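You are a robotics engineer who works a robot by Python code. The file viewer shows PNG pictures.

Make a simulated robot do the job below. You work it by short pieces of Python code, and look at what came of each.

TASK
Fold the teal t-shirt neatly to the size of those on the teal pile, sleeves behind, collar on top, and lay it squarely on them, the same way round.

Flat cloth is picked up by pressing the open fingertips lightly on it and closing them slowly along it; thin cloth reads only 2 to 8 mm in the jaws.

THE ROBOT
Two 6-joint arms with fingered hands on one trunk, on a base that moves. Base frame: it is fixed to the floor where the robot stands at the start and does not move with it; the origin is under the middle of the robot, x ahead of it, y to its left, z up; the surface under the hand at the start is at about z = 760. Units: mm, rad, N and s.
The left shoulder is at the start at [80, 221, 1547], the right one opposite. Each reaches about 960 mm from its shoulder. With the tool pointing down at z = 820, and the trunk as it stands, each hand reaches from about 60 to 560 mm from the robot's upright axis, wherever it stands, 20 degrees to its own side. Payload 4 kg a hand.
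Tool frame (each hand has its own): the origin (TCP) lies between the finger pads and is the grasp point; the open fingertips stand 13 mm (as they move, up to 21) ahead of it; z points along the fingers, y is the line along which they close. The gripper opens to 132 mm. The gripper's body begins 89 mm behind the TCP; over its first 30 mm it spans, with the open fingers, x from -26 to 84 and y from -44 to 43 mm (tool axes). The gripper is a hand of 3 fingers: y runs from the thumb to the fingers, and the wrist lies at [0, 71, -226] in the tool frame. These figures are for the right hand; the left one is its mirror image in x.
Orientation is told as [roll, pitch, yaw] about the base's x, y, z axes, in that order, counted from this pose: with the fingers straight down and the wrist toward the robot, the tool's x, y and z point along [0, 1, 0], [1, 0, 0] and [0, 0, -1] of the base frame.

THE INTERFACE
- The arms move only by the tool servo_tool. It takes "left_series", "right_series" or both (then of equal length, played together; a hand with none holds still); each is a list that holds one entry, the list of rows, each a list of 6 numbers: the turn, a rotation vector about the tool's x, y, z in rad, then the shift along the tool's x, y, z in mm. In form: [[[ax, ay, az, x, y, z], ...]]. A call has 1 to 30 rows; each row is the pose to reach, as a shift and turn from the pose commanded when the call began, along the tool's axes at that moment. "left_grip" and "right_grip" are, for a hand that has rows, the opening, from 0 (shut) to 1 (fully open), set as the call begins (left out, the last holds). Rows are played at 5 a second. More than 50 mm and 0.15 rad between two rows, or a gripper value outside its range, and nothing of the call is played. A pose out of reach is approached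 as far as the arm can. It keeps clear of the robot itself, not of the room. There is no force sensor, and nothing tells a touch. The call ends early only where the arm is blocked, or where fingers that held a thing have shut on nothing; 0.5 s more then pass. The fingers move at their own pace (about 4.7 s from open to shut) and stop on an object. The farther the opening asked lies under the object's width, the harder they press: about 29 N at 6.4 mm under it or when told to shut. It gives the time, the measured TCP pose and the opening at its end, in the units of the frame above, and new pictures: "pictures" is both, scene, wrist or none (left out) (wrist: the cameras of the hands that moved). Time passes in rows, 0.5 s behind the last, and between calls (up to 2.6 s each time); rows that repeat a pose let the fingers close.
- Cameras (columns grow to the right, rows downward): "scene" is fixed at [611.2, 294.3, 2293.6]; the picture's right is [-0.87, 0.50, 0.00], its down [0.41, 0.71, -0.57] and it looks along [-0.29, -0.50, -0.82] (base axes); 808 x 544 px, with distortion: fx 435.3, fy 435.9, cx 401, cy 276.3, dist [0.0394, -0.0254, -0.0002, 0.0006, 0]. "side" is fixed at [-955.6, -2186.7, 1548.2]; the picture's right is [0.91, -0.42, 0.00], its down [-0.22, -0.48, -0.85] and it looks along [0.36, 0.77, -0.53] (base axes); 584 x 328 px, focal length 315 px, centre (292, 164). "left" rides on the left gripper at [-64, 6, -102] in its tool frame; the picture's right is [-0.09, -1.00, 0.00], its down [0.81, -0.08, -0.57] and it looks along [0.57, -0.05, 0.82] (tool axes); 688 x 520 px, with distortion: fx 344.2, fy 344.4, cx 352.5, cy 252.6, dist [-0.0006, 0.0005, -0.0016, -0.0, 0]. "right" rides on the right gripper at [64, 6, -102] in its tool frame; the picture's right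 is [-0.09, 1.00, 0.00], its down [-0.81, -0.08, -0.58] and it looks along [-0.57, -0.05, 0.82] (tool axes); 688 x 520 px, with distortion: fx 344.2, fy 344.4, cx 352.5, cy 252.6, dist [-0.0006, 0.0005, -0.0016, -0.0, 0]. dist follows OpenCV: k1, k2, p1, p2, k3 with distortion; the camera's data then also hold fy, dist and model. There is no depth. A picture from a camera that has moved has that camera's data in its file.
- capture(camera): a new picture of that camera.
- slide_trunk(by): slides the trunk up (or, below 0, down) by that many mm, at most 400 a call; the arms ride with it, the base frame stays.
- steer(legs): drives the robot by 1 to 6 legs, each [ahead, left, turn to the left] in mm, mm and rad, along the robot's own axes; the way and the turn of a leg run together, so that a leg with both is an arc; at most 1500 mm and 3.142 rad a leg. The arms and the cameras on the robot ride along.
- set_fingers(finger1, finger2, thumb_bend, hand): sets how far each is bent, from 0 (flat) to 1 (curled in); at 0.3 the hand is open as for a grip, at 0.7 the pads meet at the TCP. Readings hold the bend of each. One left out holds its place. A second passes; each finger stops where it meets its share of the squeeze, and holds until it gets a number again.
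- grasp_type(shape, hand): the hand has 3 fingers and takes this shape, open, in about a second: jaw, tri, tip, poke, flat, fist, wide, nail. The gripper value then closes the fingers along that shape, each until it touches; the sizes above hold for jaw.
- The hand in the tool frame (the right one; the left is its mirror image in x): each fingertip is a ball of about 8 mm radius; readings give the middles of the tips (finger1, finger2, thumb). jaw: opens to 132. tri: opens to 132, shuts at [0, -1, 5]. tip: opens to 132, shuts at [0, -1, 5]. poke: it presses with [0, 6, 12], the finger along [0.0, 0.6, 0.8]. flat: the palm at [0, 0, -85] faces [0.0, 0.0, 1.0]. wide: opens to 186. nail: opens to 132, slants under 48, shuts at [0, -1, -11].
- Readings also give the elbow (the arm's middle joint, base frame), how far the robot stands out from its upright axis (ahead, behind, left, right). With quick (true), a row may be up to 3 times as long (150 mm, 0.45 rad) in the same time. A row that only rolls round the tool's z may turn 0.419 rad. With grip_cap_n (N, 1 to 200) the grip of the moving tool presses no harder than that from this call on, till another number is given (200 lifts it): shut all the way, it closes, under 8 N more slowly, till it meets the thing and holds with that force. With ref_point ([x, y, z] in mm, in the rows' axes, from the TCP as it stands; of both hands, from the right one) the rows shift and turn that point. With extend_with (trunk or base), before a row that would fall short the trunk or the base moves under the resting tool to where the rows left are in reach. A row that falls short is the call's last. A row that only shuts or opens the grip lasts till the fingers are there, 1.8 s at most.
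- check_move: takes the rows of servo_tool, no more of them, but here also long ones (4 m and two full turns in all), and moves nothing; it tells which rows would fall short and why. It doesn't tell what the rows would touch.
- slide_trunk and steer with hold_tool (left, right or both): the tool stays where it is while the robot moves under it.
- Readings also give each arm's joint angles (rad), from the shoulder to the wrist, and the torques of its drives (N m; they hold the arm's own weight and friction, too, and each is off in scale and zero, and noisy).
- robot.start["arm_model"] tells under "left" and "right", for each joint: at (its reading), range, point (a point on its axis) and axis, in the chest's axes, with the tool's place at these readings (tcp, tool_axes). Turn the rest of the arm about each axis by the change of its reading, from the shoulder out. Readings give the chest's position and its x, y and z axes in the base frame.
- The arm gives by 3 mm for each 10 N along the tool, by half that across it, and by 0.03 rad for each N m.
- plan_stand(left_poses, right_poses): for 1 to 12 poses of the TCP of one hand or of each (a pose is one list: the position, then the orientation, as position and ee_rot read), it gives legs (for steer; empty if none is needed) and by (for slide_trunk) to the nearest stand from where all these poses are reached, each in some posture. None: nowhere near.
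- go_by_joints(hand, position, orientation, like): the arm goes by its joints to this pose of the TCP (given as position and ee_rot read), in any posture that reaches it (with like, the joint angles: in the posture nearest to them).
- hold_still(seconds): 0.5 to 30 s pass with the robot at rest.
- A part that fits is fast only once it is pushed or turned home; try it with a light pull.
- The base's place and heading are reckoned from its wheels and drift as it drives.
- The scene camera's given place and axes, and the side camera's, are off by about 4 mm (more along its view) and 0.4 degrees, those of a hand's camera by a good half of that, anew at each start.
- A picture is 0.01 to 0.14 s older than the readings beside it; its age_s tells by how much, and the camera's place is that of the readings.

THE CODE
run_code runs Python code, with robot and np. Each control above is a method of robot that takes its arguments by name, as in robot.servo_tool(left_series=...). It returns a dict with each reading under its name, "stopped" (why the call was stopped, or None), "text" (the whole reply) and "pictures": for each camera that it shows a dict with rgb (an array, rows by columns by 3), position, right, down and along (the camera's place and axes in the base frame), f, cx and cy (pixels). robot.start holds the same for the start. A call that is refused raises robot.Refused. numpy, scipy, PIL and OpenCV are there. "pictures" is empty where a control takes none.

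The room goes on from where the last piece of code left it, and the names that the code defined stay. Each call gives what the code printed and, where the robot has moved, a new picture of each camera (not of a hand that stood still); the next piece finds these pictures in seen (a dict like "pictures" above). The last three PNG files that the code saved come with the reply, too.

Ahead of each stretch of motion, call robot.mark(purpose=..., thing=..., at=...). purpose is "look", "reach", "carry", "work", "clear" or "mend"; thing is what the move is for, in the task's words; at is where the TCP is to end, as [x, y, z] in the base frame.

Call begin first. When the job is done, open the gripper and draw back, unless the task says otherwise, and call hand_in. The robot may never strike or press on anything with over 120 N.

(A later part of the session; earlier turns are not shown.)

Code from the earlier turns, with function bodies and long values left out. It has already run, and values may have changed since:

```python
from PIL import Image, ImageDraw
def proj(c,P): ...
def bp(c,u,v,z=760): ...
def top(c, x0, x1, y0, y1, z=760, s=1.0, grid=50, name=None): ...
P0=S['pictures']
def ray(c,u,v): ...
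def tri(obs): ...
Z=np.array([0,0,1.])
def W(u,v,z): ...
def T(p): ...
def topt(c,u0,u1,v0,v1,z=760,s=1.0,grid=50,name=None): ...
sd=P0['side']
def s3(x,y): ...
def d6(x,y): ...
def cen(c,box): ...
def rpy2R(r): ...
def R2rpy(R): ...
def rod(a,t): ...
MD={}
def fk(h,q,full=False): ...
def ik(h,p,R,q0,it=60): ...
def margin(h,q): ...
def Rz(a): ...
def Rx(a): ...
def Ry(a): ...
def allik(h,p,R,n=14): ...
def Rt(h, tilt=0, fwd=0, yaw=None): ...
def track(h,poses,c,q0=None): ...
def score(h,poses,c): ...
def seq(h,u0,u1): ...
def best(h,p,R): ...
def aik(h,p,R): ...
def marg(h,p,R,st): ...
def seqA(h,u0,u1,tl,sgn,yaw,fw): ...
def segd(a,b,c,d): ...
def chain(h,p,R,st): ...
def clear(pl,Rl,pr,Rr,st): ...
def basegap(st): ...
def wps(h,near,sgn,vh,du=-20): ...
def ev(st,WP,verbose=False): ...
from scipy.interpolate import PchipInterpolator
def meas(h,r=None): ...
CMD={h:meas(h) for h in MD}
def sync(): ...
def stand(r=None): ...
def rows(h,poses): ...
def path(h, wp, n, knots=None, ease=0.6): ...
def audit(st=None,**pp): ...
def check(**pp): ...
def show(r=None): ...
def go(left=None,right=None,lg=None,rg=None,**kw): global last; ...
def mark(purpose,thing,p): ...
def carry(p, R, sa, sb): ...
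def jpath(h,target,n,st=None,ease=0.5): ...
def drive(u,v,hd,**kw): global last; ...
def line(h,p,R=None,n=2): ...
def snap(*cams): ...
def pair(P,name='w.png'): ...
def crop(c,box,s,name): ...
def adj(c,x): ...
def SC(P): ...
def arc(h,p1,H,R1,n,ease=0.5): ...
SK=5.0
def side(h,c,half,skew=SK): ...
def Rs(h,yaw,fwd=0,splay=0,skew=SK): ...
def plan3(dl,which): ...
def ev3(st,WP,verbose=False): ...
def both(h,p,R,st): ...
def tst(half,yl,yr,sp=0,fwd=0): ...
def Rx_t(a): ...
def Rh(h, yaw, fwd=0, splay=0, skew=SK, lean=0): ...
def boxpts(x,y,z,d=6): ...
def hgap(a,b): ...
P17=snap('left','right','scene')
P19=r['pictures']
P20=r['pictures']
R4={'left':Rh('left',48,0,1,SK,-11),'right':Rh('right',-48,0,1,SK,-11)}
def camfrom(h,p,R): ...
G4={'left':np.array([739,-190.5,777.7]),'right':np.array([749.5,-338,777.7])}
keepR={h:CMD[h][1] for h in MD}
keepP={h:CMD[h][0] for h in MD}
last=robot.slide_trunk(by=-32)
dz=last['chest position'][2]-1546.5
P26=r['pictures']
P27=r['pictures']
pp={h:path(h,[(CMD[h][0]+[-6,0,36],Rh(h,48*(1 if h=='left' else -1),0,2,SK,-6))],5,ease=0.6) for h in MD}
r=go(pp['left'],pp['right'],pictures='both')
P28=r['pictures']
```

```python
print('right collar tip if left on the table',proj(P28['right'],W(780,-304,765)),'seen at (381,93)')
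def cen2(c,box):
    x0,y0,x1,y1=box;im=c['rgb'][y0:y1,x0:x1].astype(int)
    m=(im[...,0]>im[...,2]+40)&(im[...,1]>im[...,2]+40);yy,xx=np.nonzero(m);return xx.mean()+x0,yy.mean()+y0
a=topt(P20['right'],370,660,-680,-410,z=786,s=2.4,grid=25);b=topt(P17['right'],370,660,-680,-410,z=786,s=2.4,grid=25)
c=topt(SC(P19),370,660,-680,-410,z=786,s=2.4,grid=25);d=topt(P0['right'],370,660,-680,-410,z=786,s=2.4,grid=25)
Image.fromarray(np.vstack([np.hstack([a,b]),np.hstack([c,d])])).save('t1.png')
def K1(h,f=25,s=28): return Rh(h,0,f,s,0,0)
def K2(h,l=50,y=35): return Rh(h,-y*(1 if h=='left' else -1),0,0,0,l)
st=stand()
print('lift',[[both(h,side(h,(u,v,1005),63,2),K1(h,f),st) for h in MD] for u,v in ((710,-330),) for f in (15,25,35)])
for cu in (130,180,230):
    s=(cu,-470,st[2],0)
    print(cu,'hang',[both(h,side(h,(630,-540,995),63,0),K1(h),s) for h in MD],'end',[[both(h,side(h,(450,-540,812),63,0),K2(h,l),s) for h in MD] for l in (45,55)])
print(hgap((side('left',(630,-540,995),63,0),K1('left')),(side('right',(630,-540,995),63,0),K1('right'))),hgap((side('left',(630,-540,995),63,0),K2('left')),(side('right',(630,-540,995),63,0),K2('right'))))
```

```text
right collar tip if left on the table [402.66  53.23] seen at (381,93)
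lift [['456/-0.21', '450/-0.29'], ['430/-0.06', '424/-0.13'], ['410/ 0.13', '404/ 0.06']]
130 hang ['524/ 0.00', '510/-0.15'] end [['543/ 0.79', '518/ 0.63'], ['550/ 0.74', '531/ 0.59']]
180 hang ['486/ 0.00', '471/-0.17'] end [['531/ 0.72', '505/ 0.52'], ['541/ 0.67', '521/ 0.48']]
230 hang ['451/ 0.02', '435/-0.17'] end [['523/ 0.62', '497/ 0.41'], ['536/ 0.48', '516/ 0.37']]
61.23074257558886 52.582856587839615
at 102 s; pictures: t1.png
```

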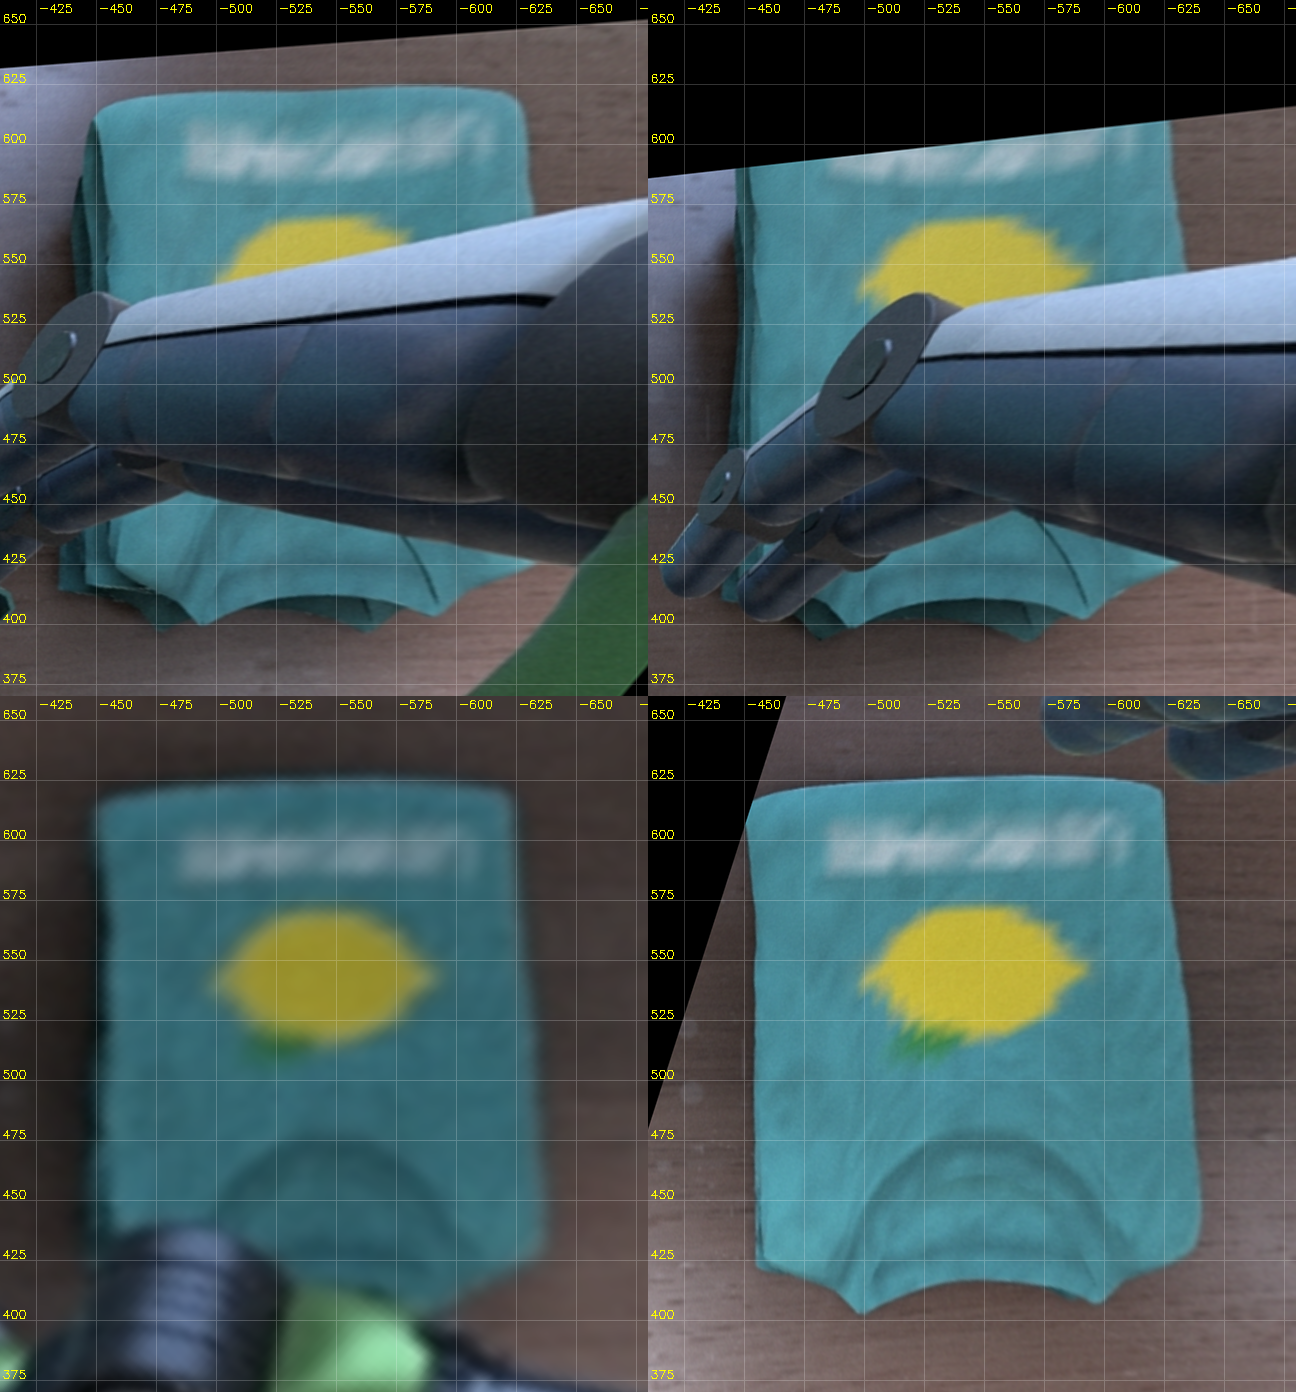

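```python
def Rk(h,yaw,fwd,splay,lean,skew): return Rh(h,yaw*(1 if h=='left' else -1),fwd,splay,skew,lean)
c0=(CMD['left'][0]+CMD['right'][0])/2;HALF=np.linalg.norm(CMD['left'][0]-CMD['right'][0])/2;print(c0,HALF)
def twopath(keys,n,ease=0.5):
    # keys: u,v,z,line skew,yaw,fwd,splay,lean,skew ; first key is the present pose
    K=np.array(keys,float);d=np.linalg.norm(np.diff(K[:,:3],axis=0),axis=1)+1.5*np.abs(np.diff(K[:,4:8],axis=0)).max(1);kn=np.r_[0,np.cumsum(d)]/d.sum()
    t=np.arange(1,n+1)/n;t=np.clip((1-ease)*t+ease*(0.5-0.5*np.cos(np.pi*t)),0,1);X=PchipInterpolator(kn,K)(t)
    return {h:[(side(h,x[:3],HALF,x[3]),Rk(h,*x[4:])) for x in X] for h in MD}
sk0=np.degrees(np.arctan2(CMD['right'][0][0]-CMD['left'][0][0],CMD['left'][0][1]-CMD['right'][0][1]))
KA=[(*c0,sk0,48,0,2,-6,5),(716,-270,875,sk0,36,10,14,0,5),(706,-288,945,4,16,28,24,0,4),(712,-335,1005,4,0,44,24,0,4)]
pp=twopath(KA,18)
audit(**pp);print([round(hgap(a,b)) for a,b in zip(pp['left'],pp['right'])]);check(**pp)
s=(180,-470,st[2],0)
KB=[(578,-502,1005,4,0,44,24,0,4),(622,-546,990,4,-4,44,22,0,4),(595,-547,969,4,-7,42,20,3,4),(560,-548,945,4,-11,38,17,8,4),(515,-550,905,4,-17,28,12,18,4),(475,-552,862,4,-24,15,6,30,4),(452,-553,833,4,-28,5,2,39,4),(444,-553,817,4,-30,0,0,44,4)]
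for k in KB:
    a,b=[(side(h,k[:3],HALF,k[3]),Rk(h,*k[4:])) for h in MD]
    print(k[:3],both('left',*a,s),both('right',*b,s),round(hgap(a,b)),round(clear(*a,*b,s)),a[1][:,2])
print(basegap(s))
```

```text
[ 728.89 -265.07  814.5 ] 63.556245695811945
left n 18 max step 14.4 mm 0.123 rad margins [0.21 0.2  0.19 0.18 0.17 0.15 0.14 0.13 0.13 0.14 0.17 0.2  0.24 0.27 0.3  0.32 0.34 0.36]
right n 18 max step 14.4 mm 0.117 rad margins [0.25 0.23 0.22 0.2  0.18 0.16 0.14 0.12 0.12 0.12 0.13 0.14 0.15 0.17 0.19 0.2  0.22 0.23]
clear 127
[25, 25, 25, 26, 28, 31, 35, 40, 45, 48, 49, 47, 46, 46, 46, 46, 46, 46]
every row is in reach
left fingertips at the last pose, as now bent (base frame): [[757.0, -128.0, 1007.0], [757.0, -105.0, 1001.0], [747.0, -119.0, 995.0]]
right fingertips at the last pose, as now bent (base frame): [[785.0, -224.0, 1007.0], [797.0, -244.0, 999.0], [777.0, -239.0, 992.0]]
(578, -502, 1005) 396/ 0.36 396/ 0.23 46 128 [ 0.66 -0.36 -0.66]
(622, -546, 990) 446/ 0.36 429/ 0.22 36 128 [ 0.67 -0.33 -0.67]
(595, -547, 969) 447/ 0.44 425/ 0.34 29 128 [ 0.69 -0.3  -0.66]
(560, -548, 945) 452/ 0.52 422/ 0.46 20 128 [ 0.71 -0.27 -0.66]
(515, -550, 905) 473/ 0.59 437/ 0.51 13 129 [ 0.71 -0.24 -0.67]
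(475, -552, 862) 501/ 0.65 463/ 0.50 15 129 [ 0.68 -0.25 -0.69]
(452, -553, 833) 520/ 0.70 484/ 0.49 23 129 [ 0.64 -0.28 -0.72]
(444, -553, 817) 531/ 0.73 498/ 0.50 30 129 [ 0.62 -0.3  -0.72]
59.07099100673656
at 102 s; pictures: scene, side
```

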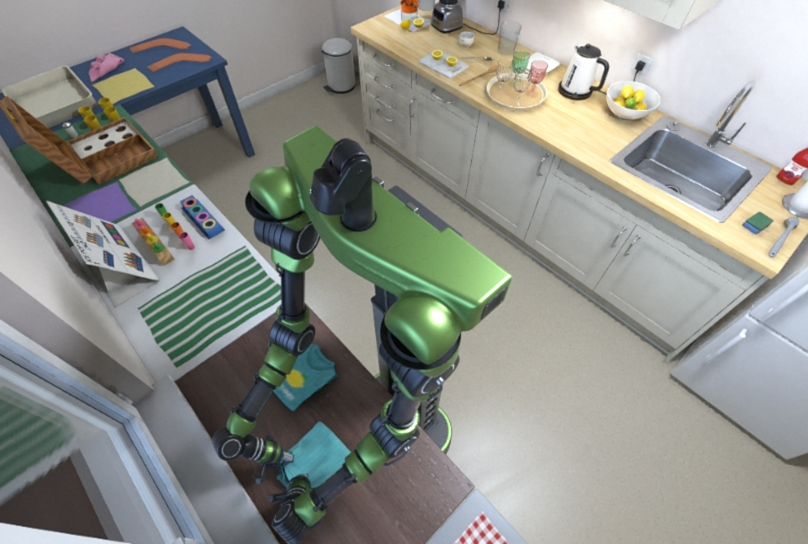

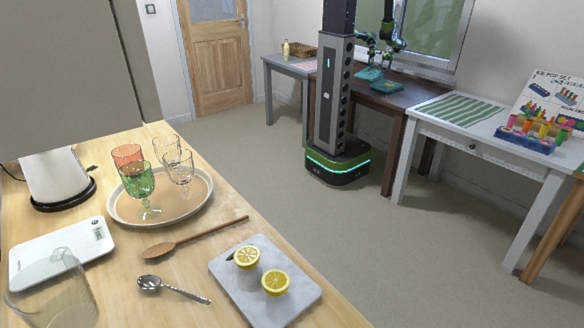

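```python
r=go(pp['left'],pp['right'],pictures='both');P29=r['pictures']
crop(snap('side')['side'],(335,10,435,110),10,'t1.png');crop(P29['scene'],(210,370,400,544),6,'t2.png')
```

```text
left at [ 708.62 -273.43 1005.  ] err [ 1.05 -1.83 -0.  ] rot err [-0.004, 0.002, -0.0] w 0.0 tips [[-11.4, 3.8, 5.8], [11.7, 4.0, 4.3], [0.2, -10.5, 4.8]]
right at [ 716.77 -399.87 1004.7 ] err [ 0.33 -1.47 -0.3 ] rot err [0.002, 0.004, 0.001] w 2.4 tips [[12.0, 2.0, 5.6], [-12.2, 2.9, 5.3], [-0.2, -12.9, 3.5]]
stopped None clock 106.5 stand [ 314.68 -303.91 1514.7     0.46]
at 107 s; pictures: scene, right, left, side, t1.png, t2.png
```

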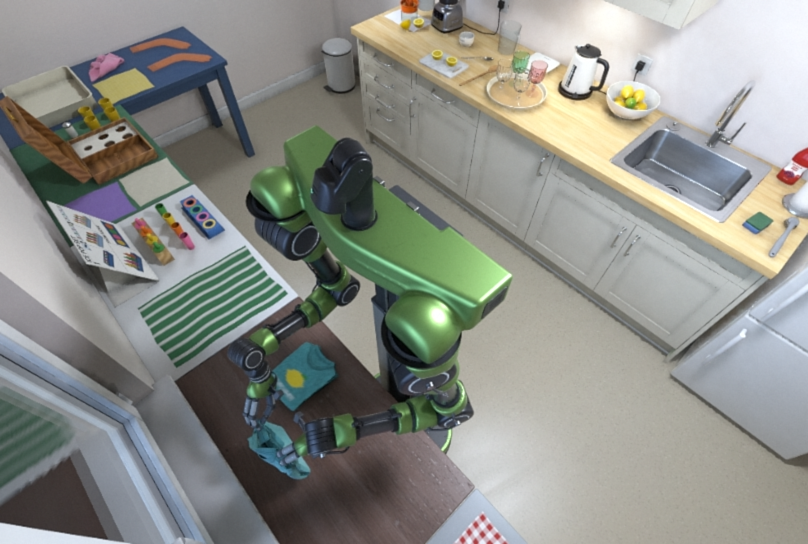

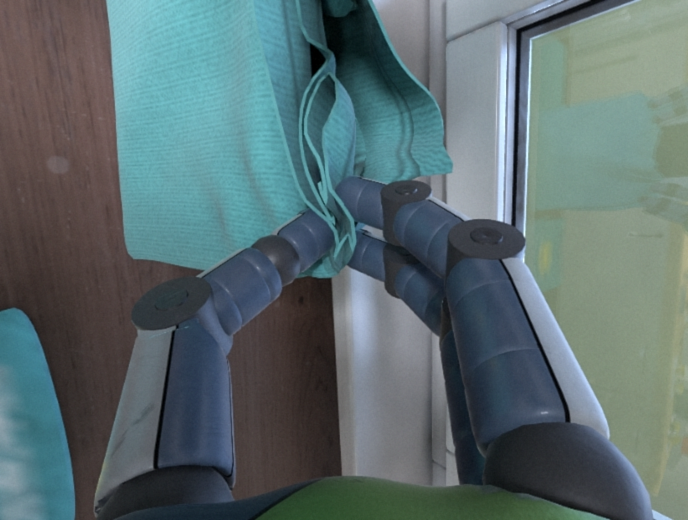

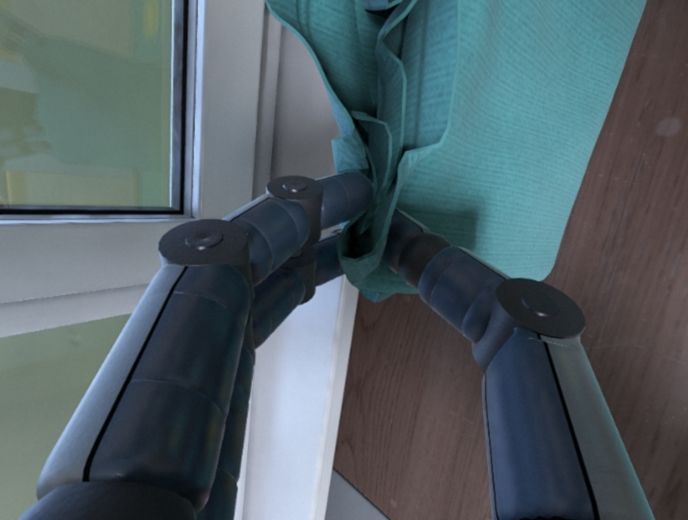

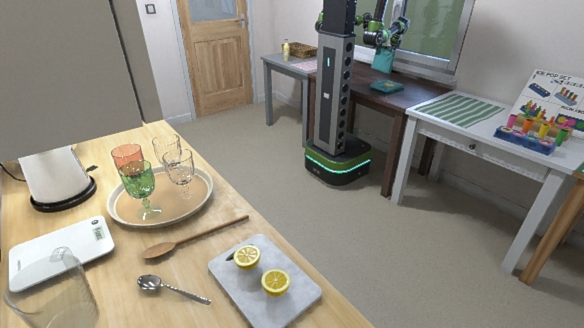

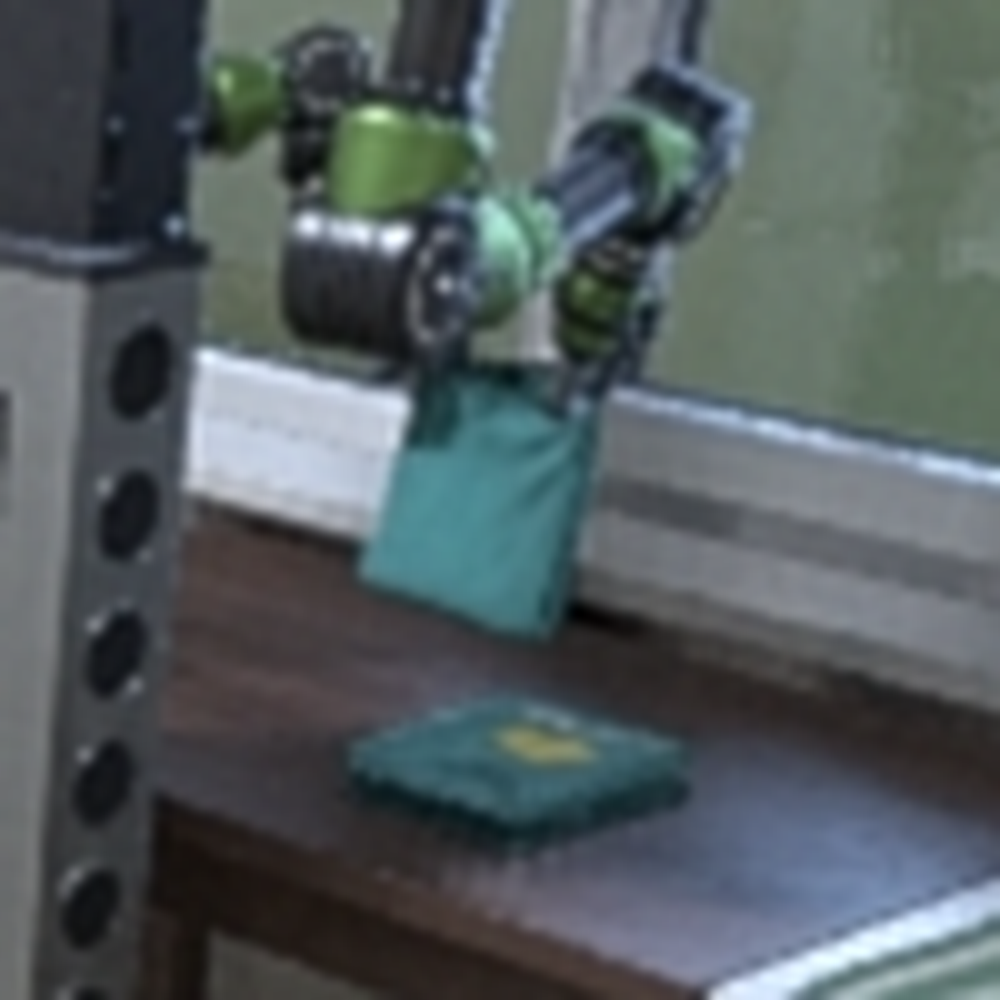

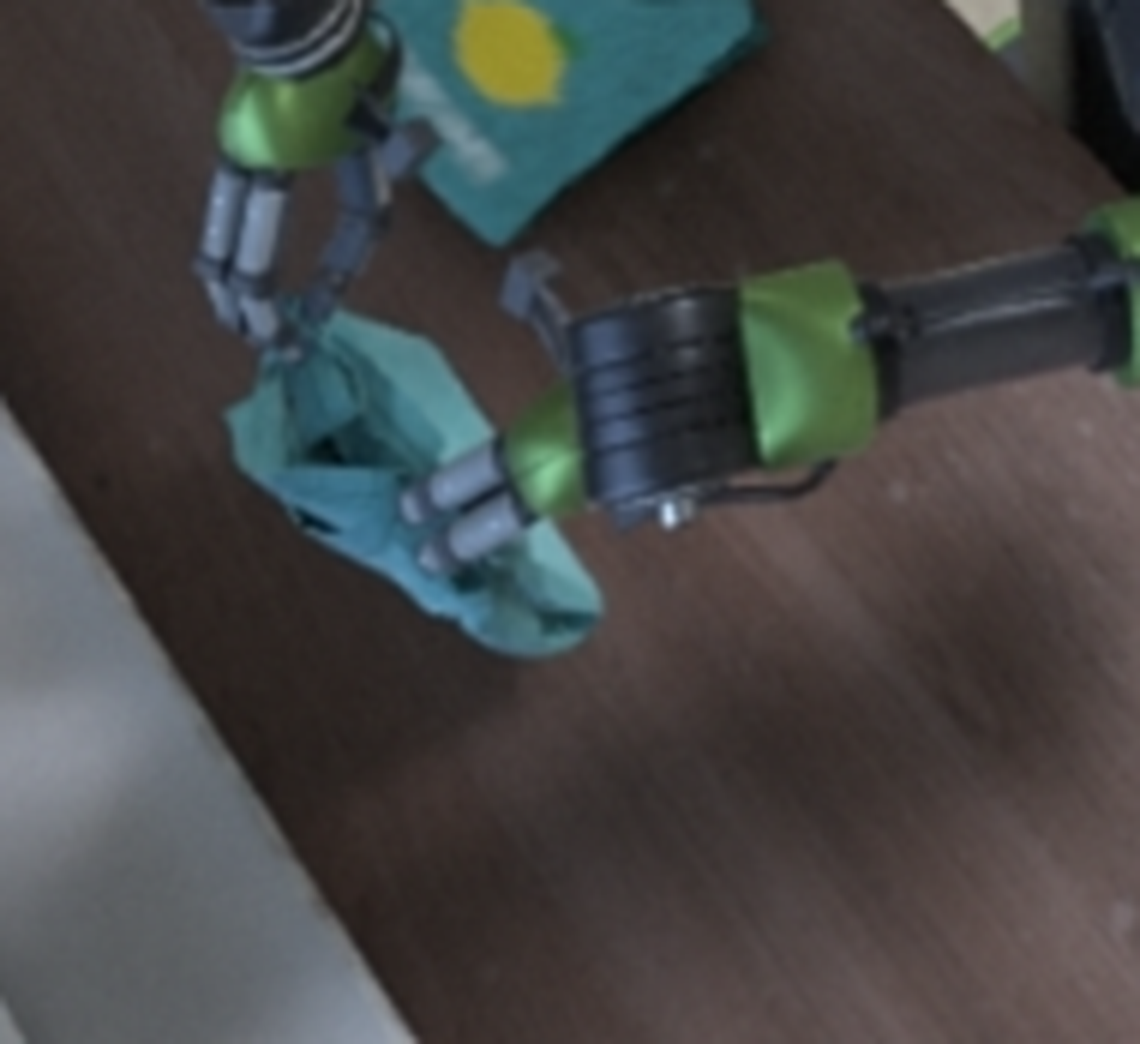

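```python
p,e=tri([(P29['right'],131,257),(sd,389.2,73.2)]);print('bottom R',T(p),e)
p,e=tri([(P29['left'],547,278),(sd,370.8,67.5)]);print('bottom L',T(p),e)
for c,a in ((P29['right'],(131,257)),(P29['left'],(547,278))):
    print([T(bp(c,*a,z)) for z in (800,815,830)])
p,e=tri([(P29['left'],547,278),(SC(P29),210+600/6,370+615/6)]);print('bottom L by scene',T(p),e)
p,e=tri([(P29['right'],131,257),(SC(P29),210+435/6,370+345/6)]);print('bottom R by scene',T(p),e)
topt(P29['right'],560,760,-660,-380,z=786,s=3,name='t1.png',grid=25)
```

```text
bottom R [ 681.28 -425.81  838.4 ] [9.830296660090806, 9.830296660090728]
bottom L [ 676.99 -249.06  846.72] [4.838948946074925, 4.83894894607457]
[array([ 680.55, -422.52,  800.  ]), array([ 678.38, -420.77,  815.  ]), array([ 676.21, -419.02,  830.  ])]
[array([ 682.14, -235.82,  800.  ]), array([ 679.54, -238.83,  815.  ]), array([ 676.94, -241.85,  830.  ])]
bottom L by scene [ 682.31 -240.24  817.15] [3.2775672205544972, 3.2775672205543773]
bottom R by scene [ 675.28 -419.31  810.88] [4.10980707986754, 4.109807079867539]
at 107 s; pictures: t1.png
```

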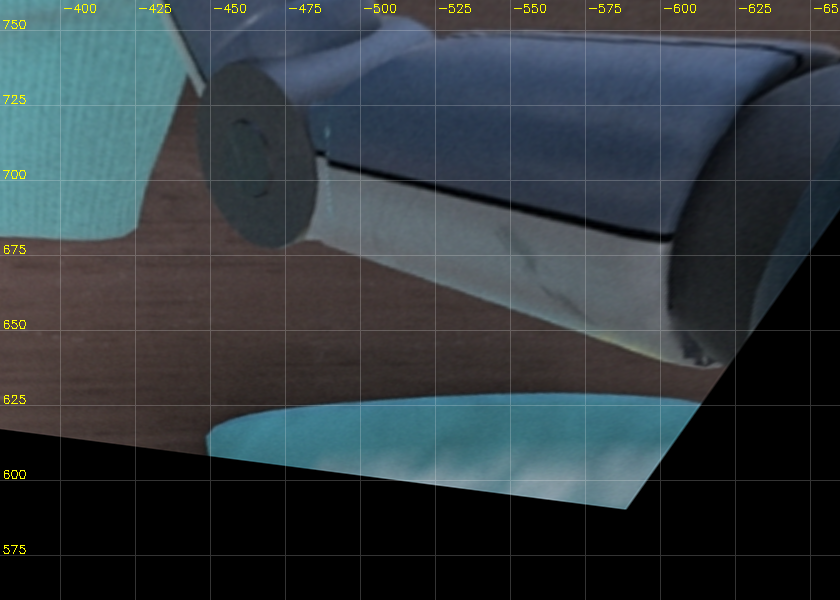

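```python
before=stand();keep=dict(CMD);m0={h:meas(h) for h in MD}
r=drive(180,-470,0)
for h in MD:   # keep the commanded poses exact relative to the measured ones
    CMD[h]=(CMD[h][0]+keep[h][0]-m0[h][0],CMD[h][1]@m0[h][1].T@keep[h][1])
P30=snap('left','right','scene')
a=topt(P30['right'],370,680,-680,-410,z=786,s=2.4,grid=25);b=topt(P30['left'],370,680,-680,-410,z=786,s=2.4,grid=25)
Image.fromarray(np.hstack([b,a])).save('t1.png')
```

```text
leg [-135.15 -165.94] -0.00932450200469745
left at [ 575.34 -450.   1005.3 ] err [0. 0. 0.] rot err [0.0, 0.0, 0.0] w 0.0 tips [[-11.4, 3.8, 5.8], [11.7, 4.0, 4.3], [0.2, -10.5, 4.8]]
right at [ 581.8  -576.68 1004.5 ] err [0. 0. 0.] rot err [0.0, 0.0, 0.0] w 2.4 tips [[12.0, 2.0, 5.6], [-12.2, 2.9, 5.3], [-0.2, -12.9, 3.5]]
stopped None clock 109.5 stand [ 180.68 -474.89 1514.7    -0.43]
[279.0, -427.7, 0.206]
at 110 s; pictures: scene, right, left, side, t1.png
```

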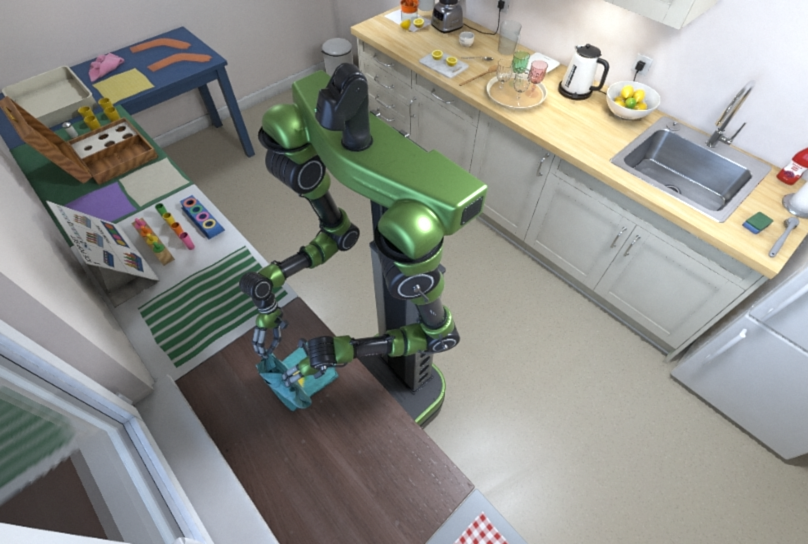

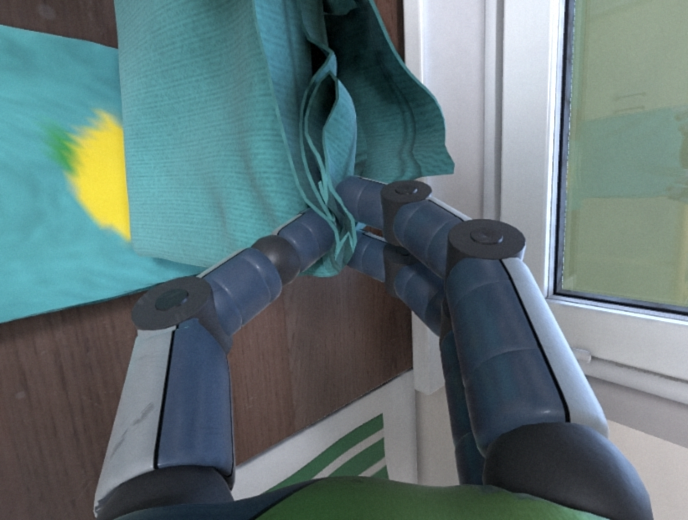

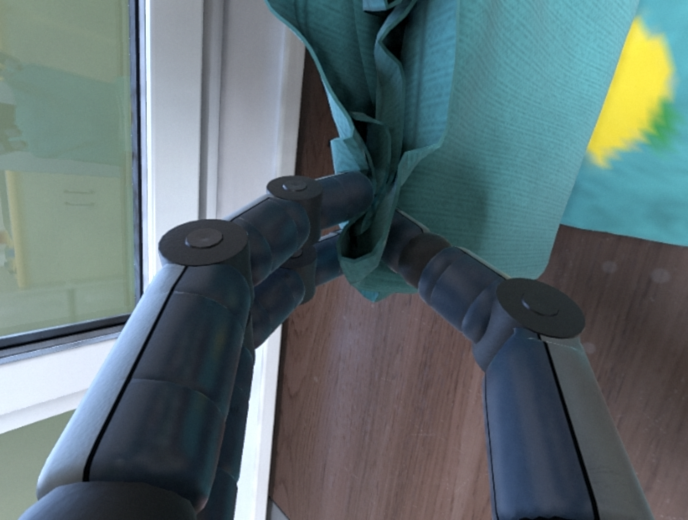

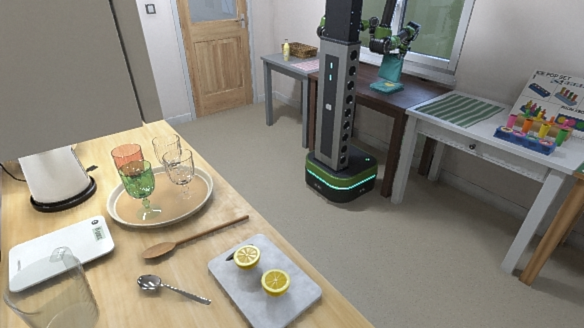

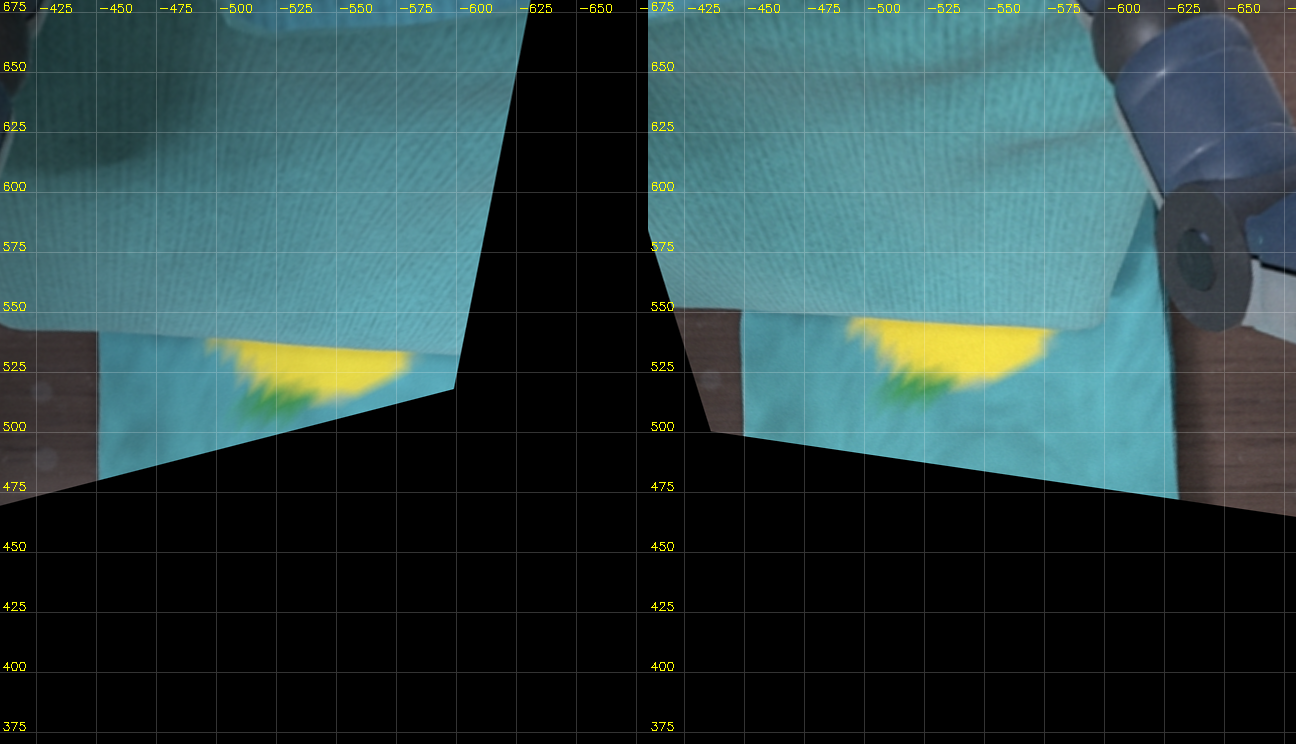

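```python
mark('carry','folded teal t-shirt, onto the teal pile',(443,-548,817))
c0=(CMD['left'][0]+CMD['right'][0])/2
sk0=np.degrees(np.arctan2(CMD['right'][0][0]-CMD['left'][0][0],CMD['left'][0][1]-CMD['right'][0][1]));print(c0,sk0)
KA=[(*c0,sk0,0,44,24,0,3.1),(630,-536,1002,7,-1,44,24,0,6),(648,-540,984,8,-3,44,24,0,7),(620,-541,976,8,-5,43,24,1,7),(590,-542,965,7.5,-7,42,23,3,6.5),(555,-543,942,6.5,-11,38,21,8,5.5)]
pp=twopath(KA,20,ease=0.5)
audit(**pp);print([round(hgap(a,b)) for a,b in zip(pp['left'],pp['right'])])
r=go(pp['left'],pp['right'],pictures='both');P31=r['pictures']
topt(SC(P31),350,720,-720,-380,z=795,s=3,name='t1.png',grid=25);crop(snap('side')['side'],(345,20,435,110),10,'t2.png')
```

```text
[ 577.88 -511.68 1005.05] 3.2326959080709217
left n 20 max step 15.0 mm 0.015 rad margins [0.36 0.35 0.35 0.35 0.35 0.35 0.35 0.38 0.4  0.41 0.42 0.44 0.47 0.49 0.51 0.52 0.53 0.53 0.54 0.54]
right n 20 max step 15.0 mm 0.023 rad margins [0.22 0.2  0.19 0.18 0.17 0.16 0.16 0.18 0.21 0.22 0.23 0.26 0.29 0.32 0.35 0.38 0.41 0.44 0.46 0.48]
clear 128
[46, 46, 46, 46, 46, 46, 45, 45, 44, 44, 44, 44, 42, 41, 40, 39, 38, 37, 36, 36]
left at [ 549.24 -480.53  941.5 ] err [ 1.43 -0.68 -0.5 ] rot err [-0.003, -0.0, 0.001] w 0.0 tips [[-11.4, 3.8, 5.8], [11.7, 4.0, 4.3], [0.2, -10.5, 4.8]]
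right at [ 563.48 -606.26  941.4 ] err [ 1.29 -0.11 -0.6 ] rot err [0.001, 0.007, 0.003] w 2.4 tips [[12.0, 2.0, 5.6], [-12.2, 2.9, 5.3], [-0.2, -12.9, 3.5]]
stopped None clock 114.4 stand [ 181.79 -473.09 1514.7    -0.42]
at 115 s; pictures: scene, right, left, side, t1.png, t2.png
```

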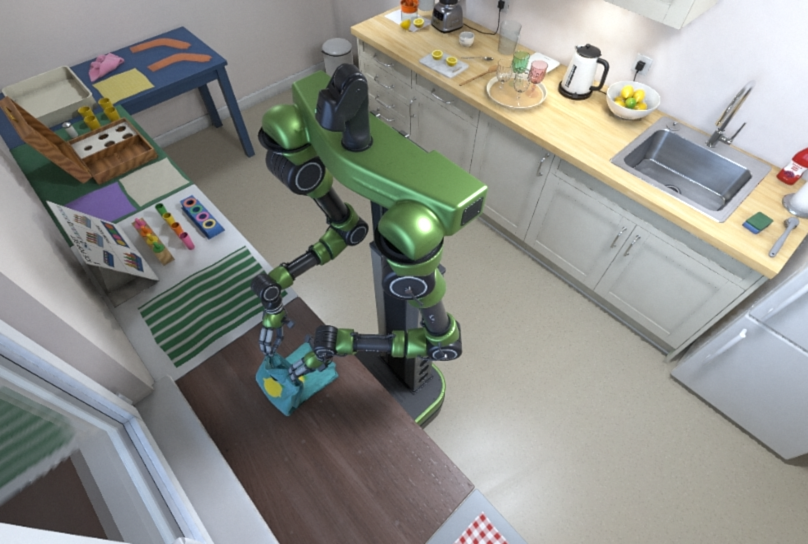

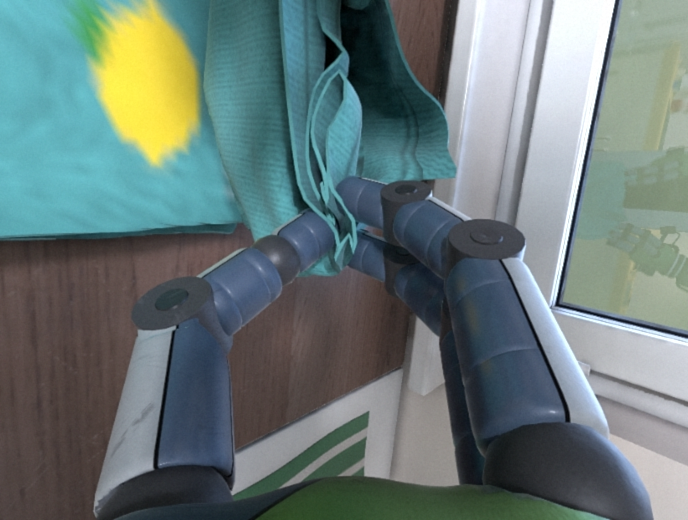

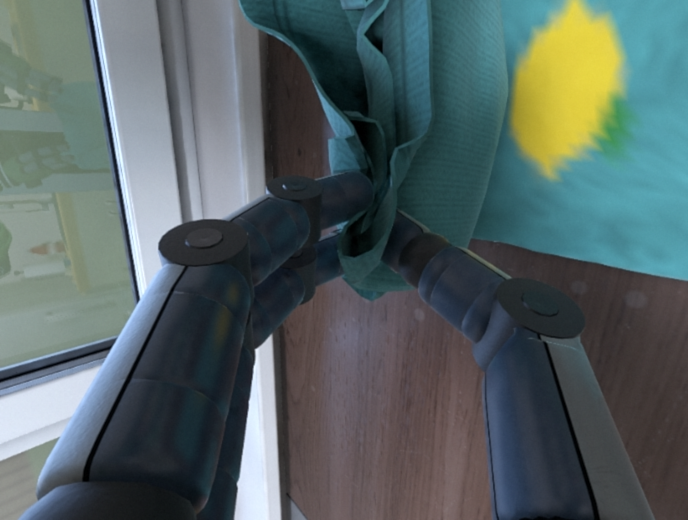

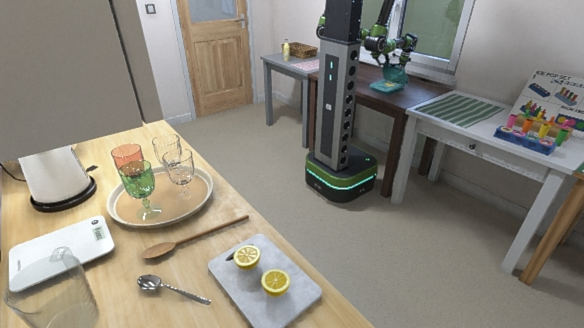

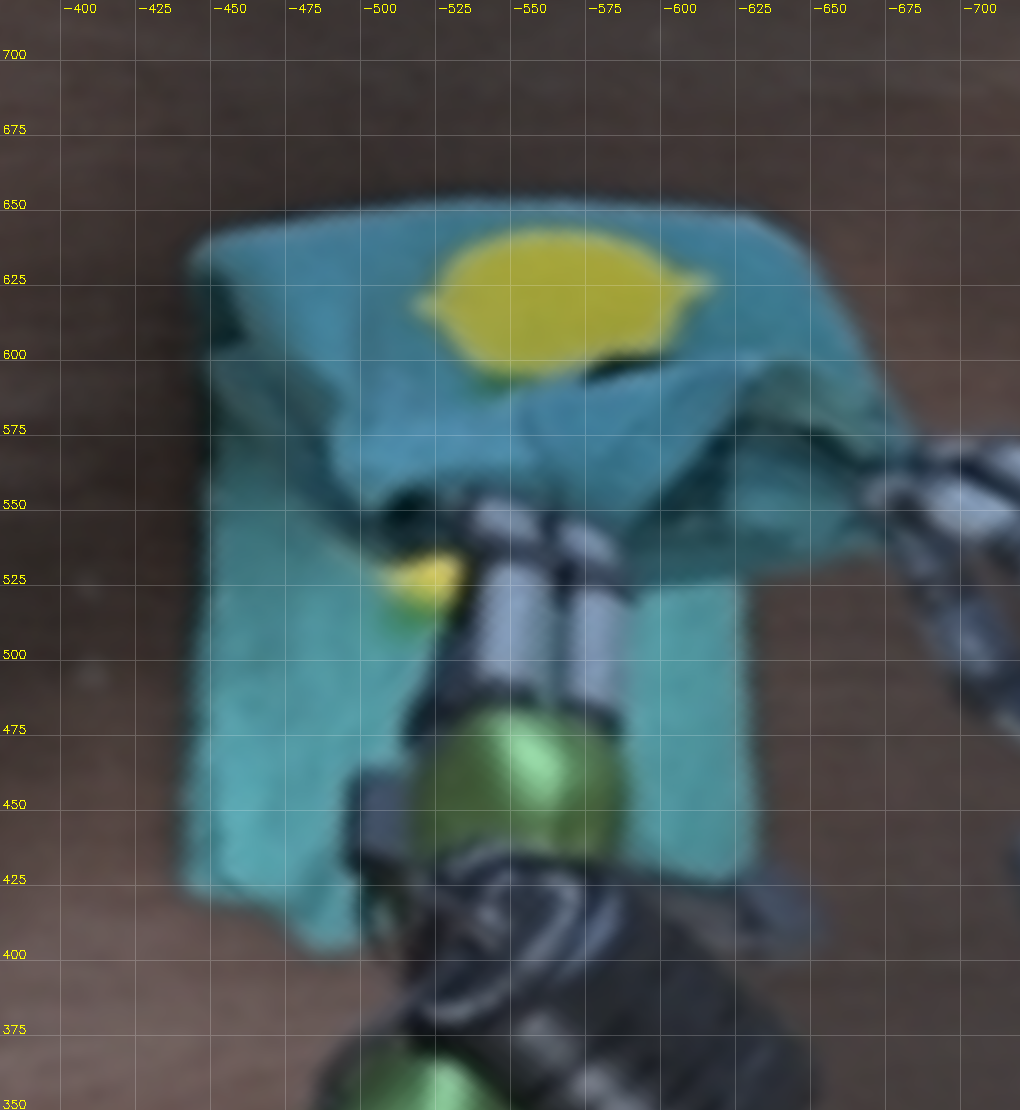

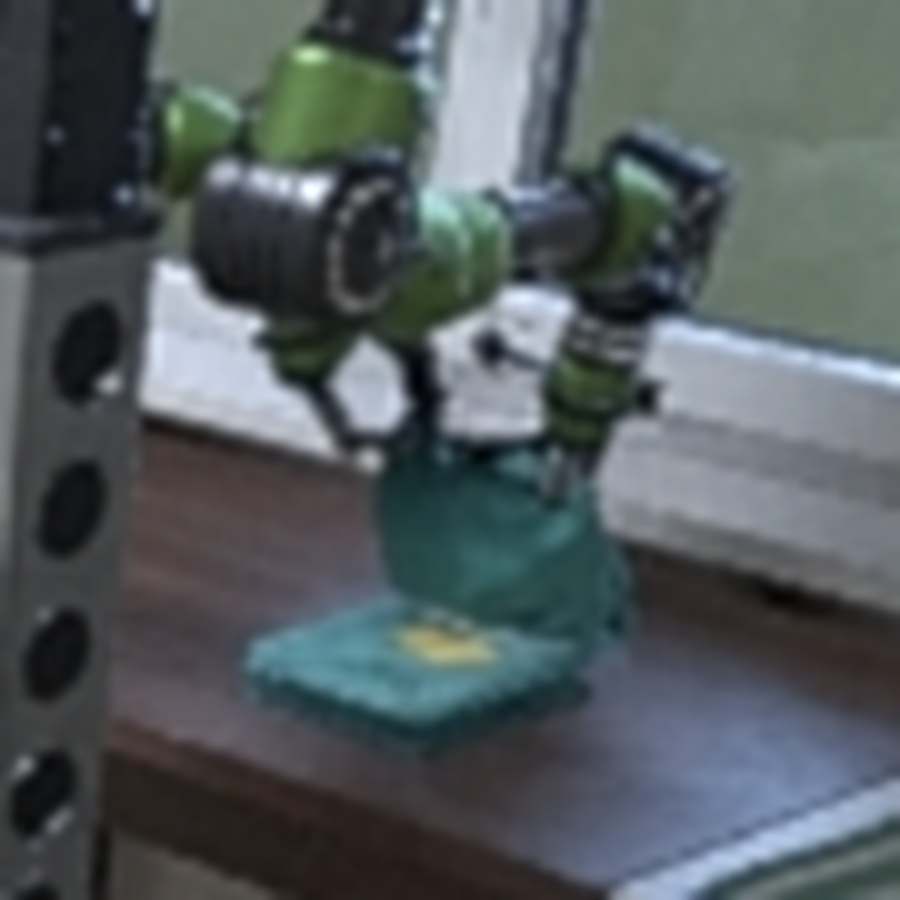

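```python
KA=[(555,-543,942,6.5,-11,38,21,8,5.5),(511,-545,903,5.5,-17,28,17,18,4.5),(474,-547,863,4.5,-24,15,11,30,3.5),(454,-548,836,4,-28,5,6,39,3),(445,-548,820,4,-30,0,3,44,3)]
pp=twopath(KA,15,ease=0.6)
audit(**pp);print([round(hgap(a,b)) for a,b in zip(pp['left'],pp['right'])])
r=go(pp['left'],pp['right'],pictures='both');P32=r['pictures']
topt(SC(P32),350,720,-720,-380,z=803,s=3,name='t1.png',grid=25);crop(snap('side')['side'],(345,20,435,110),10,'t2.png')
```

```text
left n 15 max step 14.5 mm 0.026 rad margins [0.55 0.56 0.57 0.58 0.6  0.62 0.65 0.68 0.7  0.7  0.7  0.7  0.7  0.71 0.71]
right n 15 max step 14.9 mm 0.019 rad margins [0.49 0.5  0.5  0.51 0.53 0.54 0.54 0.52 0.51 0.5  0.5  0.5  0.5  0.5  0.5 ]
clear 128
[36, 35, 34, 33, 32, 31, 31, 31, 32, 32, 33, 35, 36, 37, 38]
left at [ 441.3  -486.48  821.4 ] err [ 0.73 -1.88  1.4 ] rot err [-0.006, 0.002, 0.004] w 0.0 tips [[-11.4, 3.8, 5.8], [11.5, 5.6, 5.0], [0.2, -10.5, 4.8]]
right at [ 450.85 -611.17  822.  ] err [1.42 0.23 2.  ] rot err [0.004, 0.001, 0.002] w 2.4 tips [[12.0, 2.0, 5.6], [-12.5, 3.8, 5.8], [-0.2, -12.9, 3.5]]
stopped None clock 119.2 stand [ 180.91 -472.89 1514.8    -0.42]
at 120 s; pictures: scene, right, left, side, t1.png, t2.png
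```

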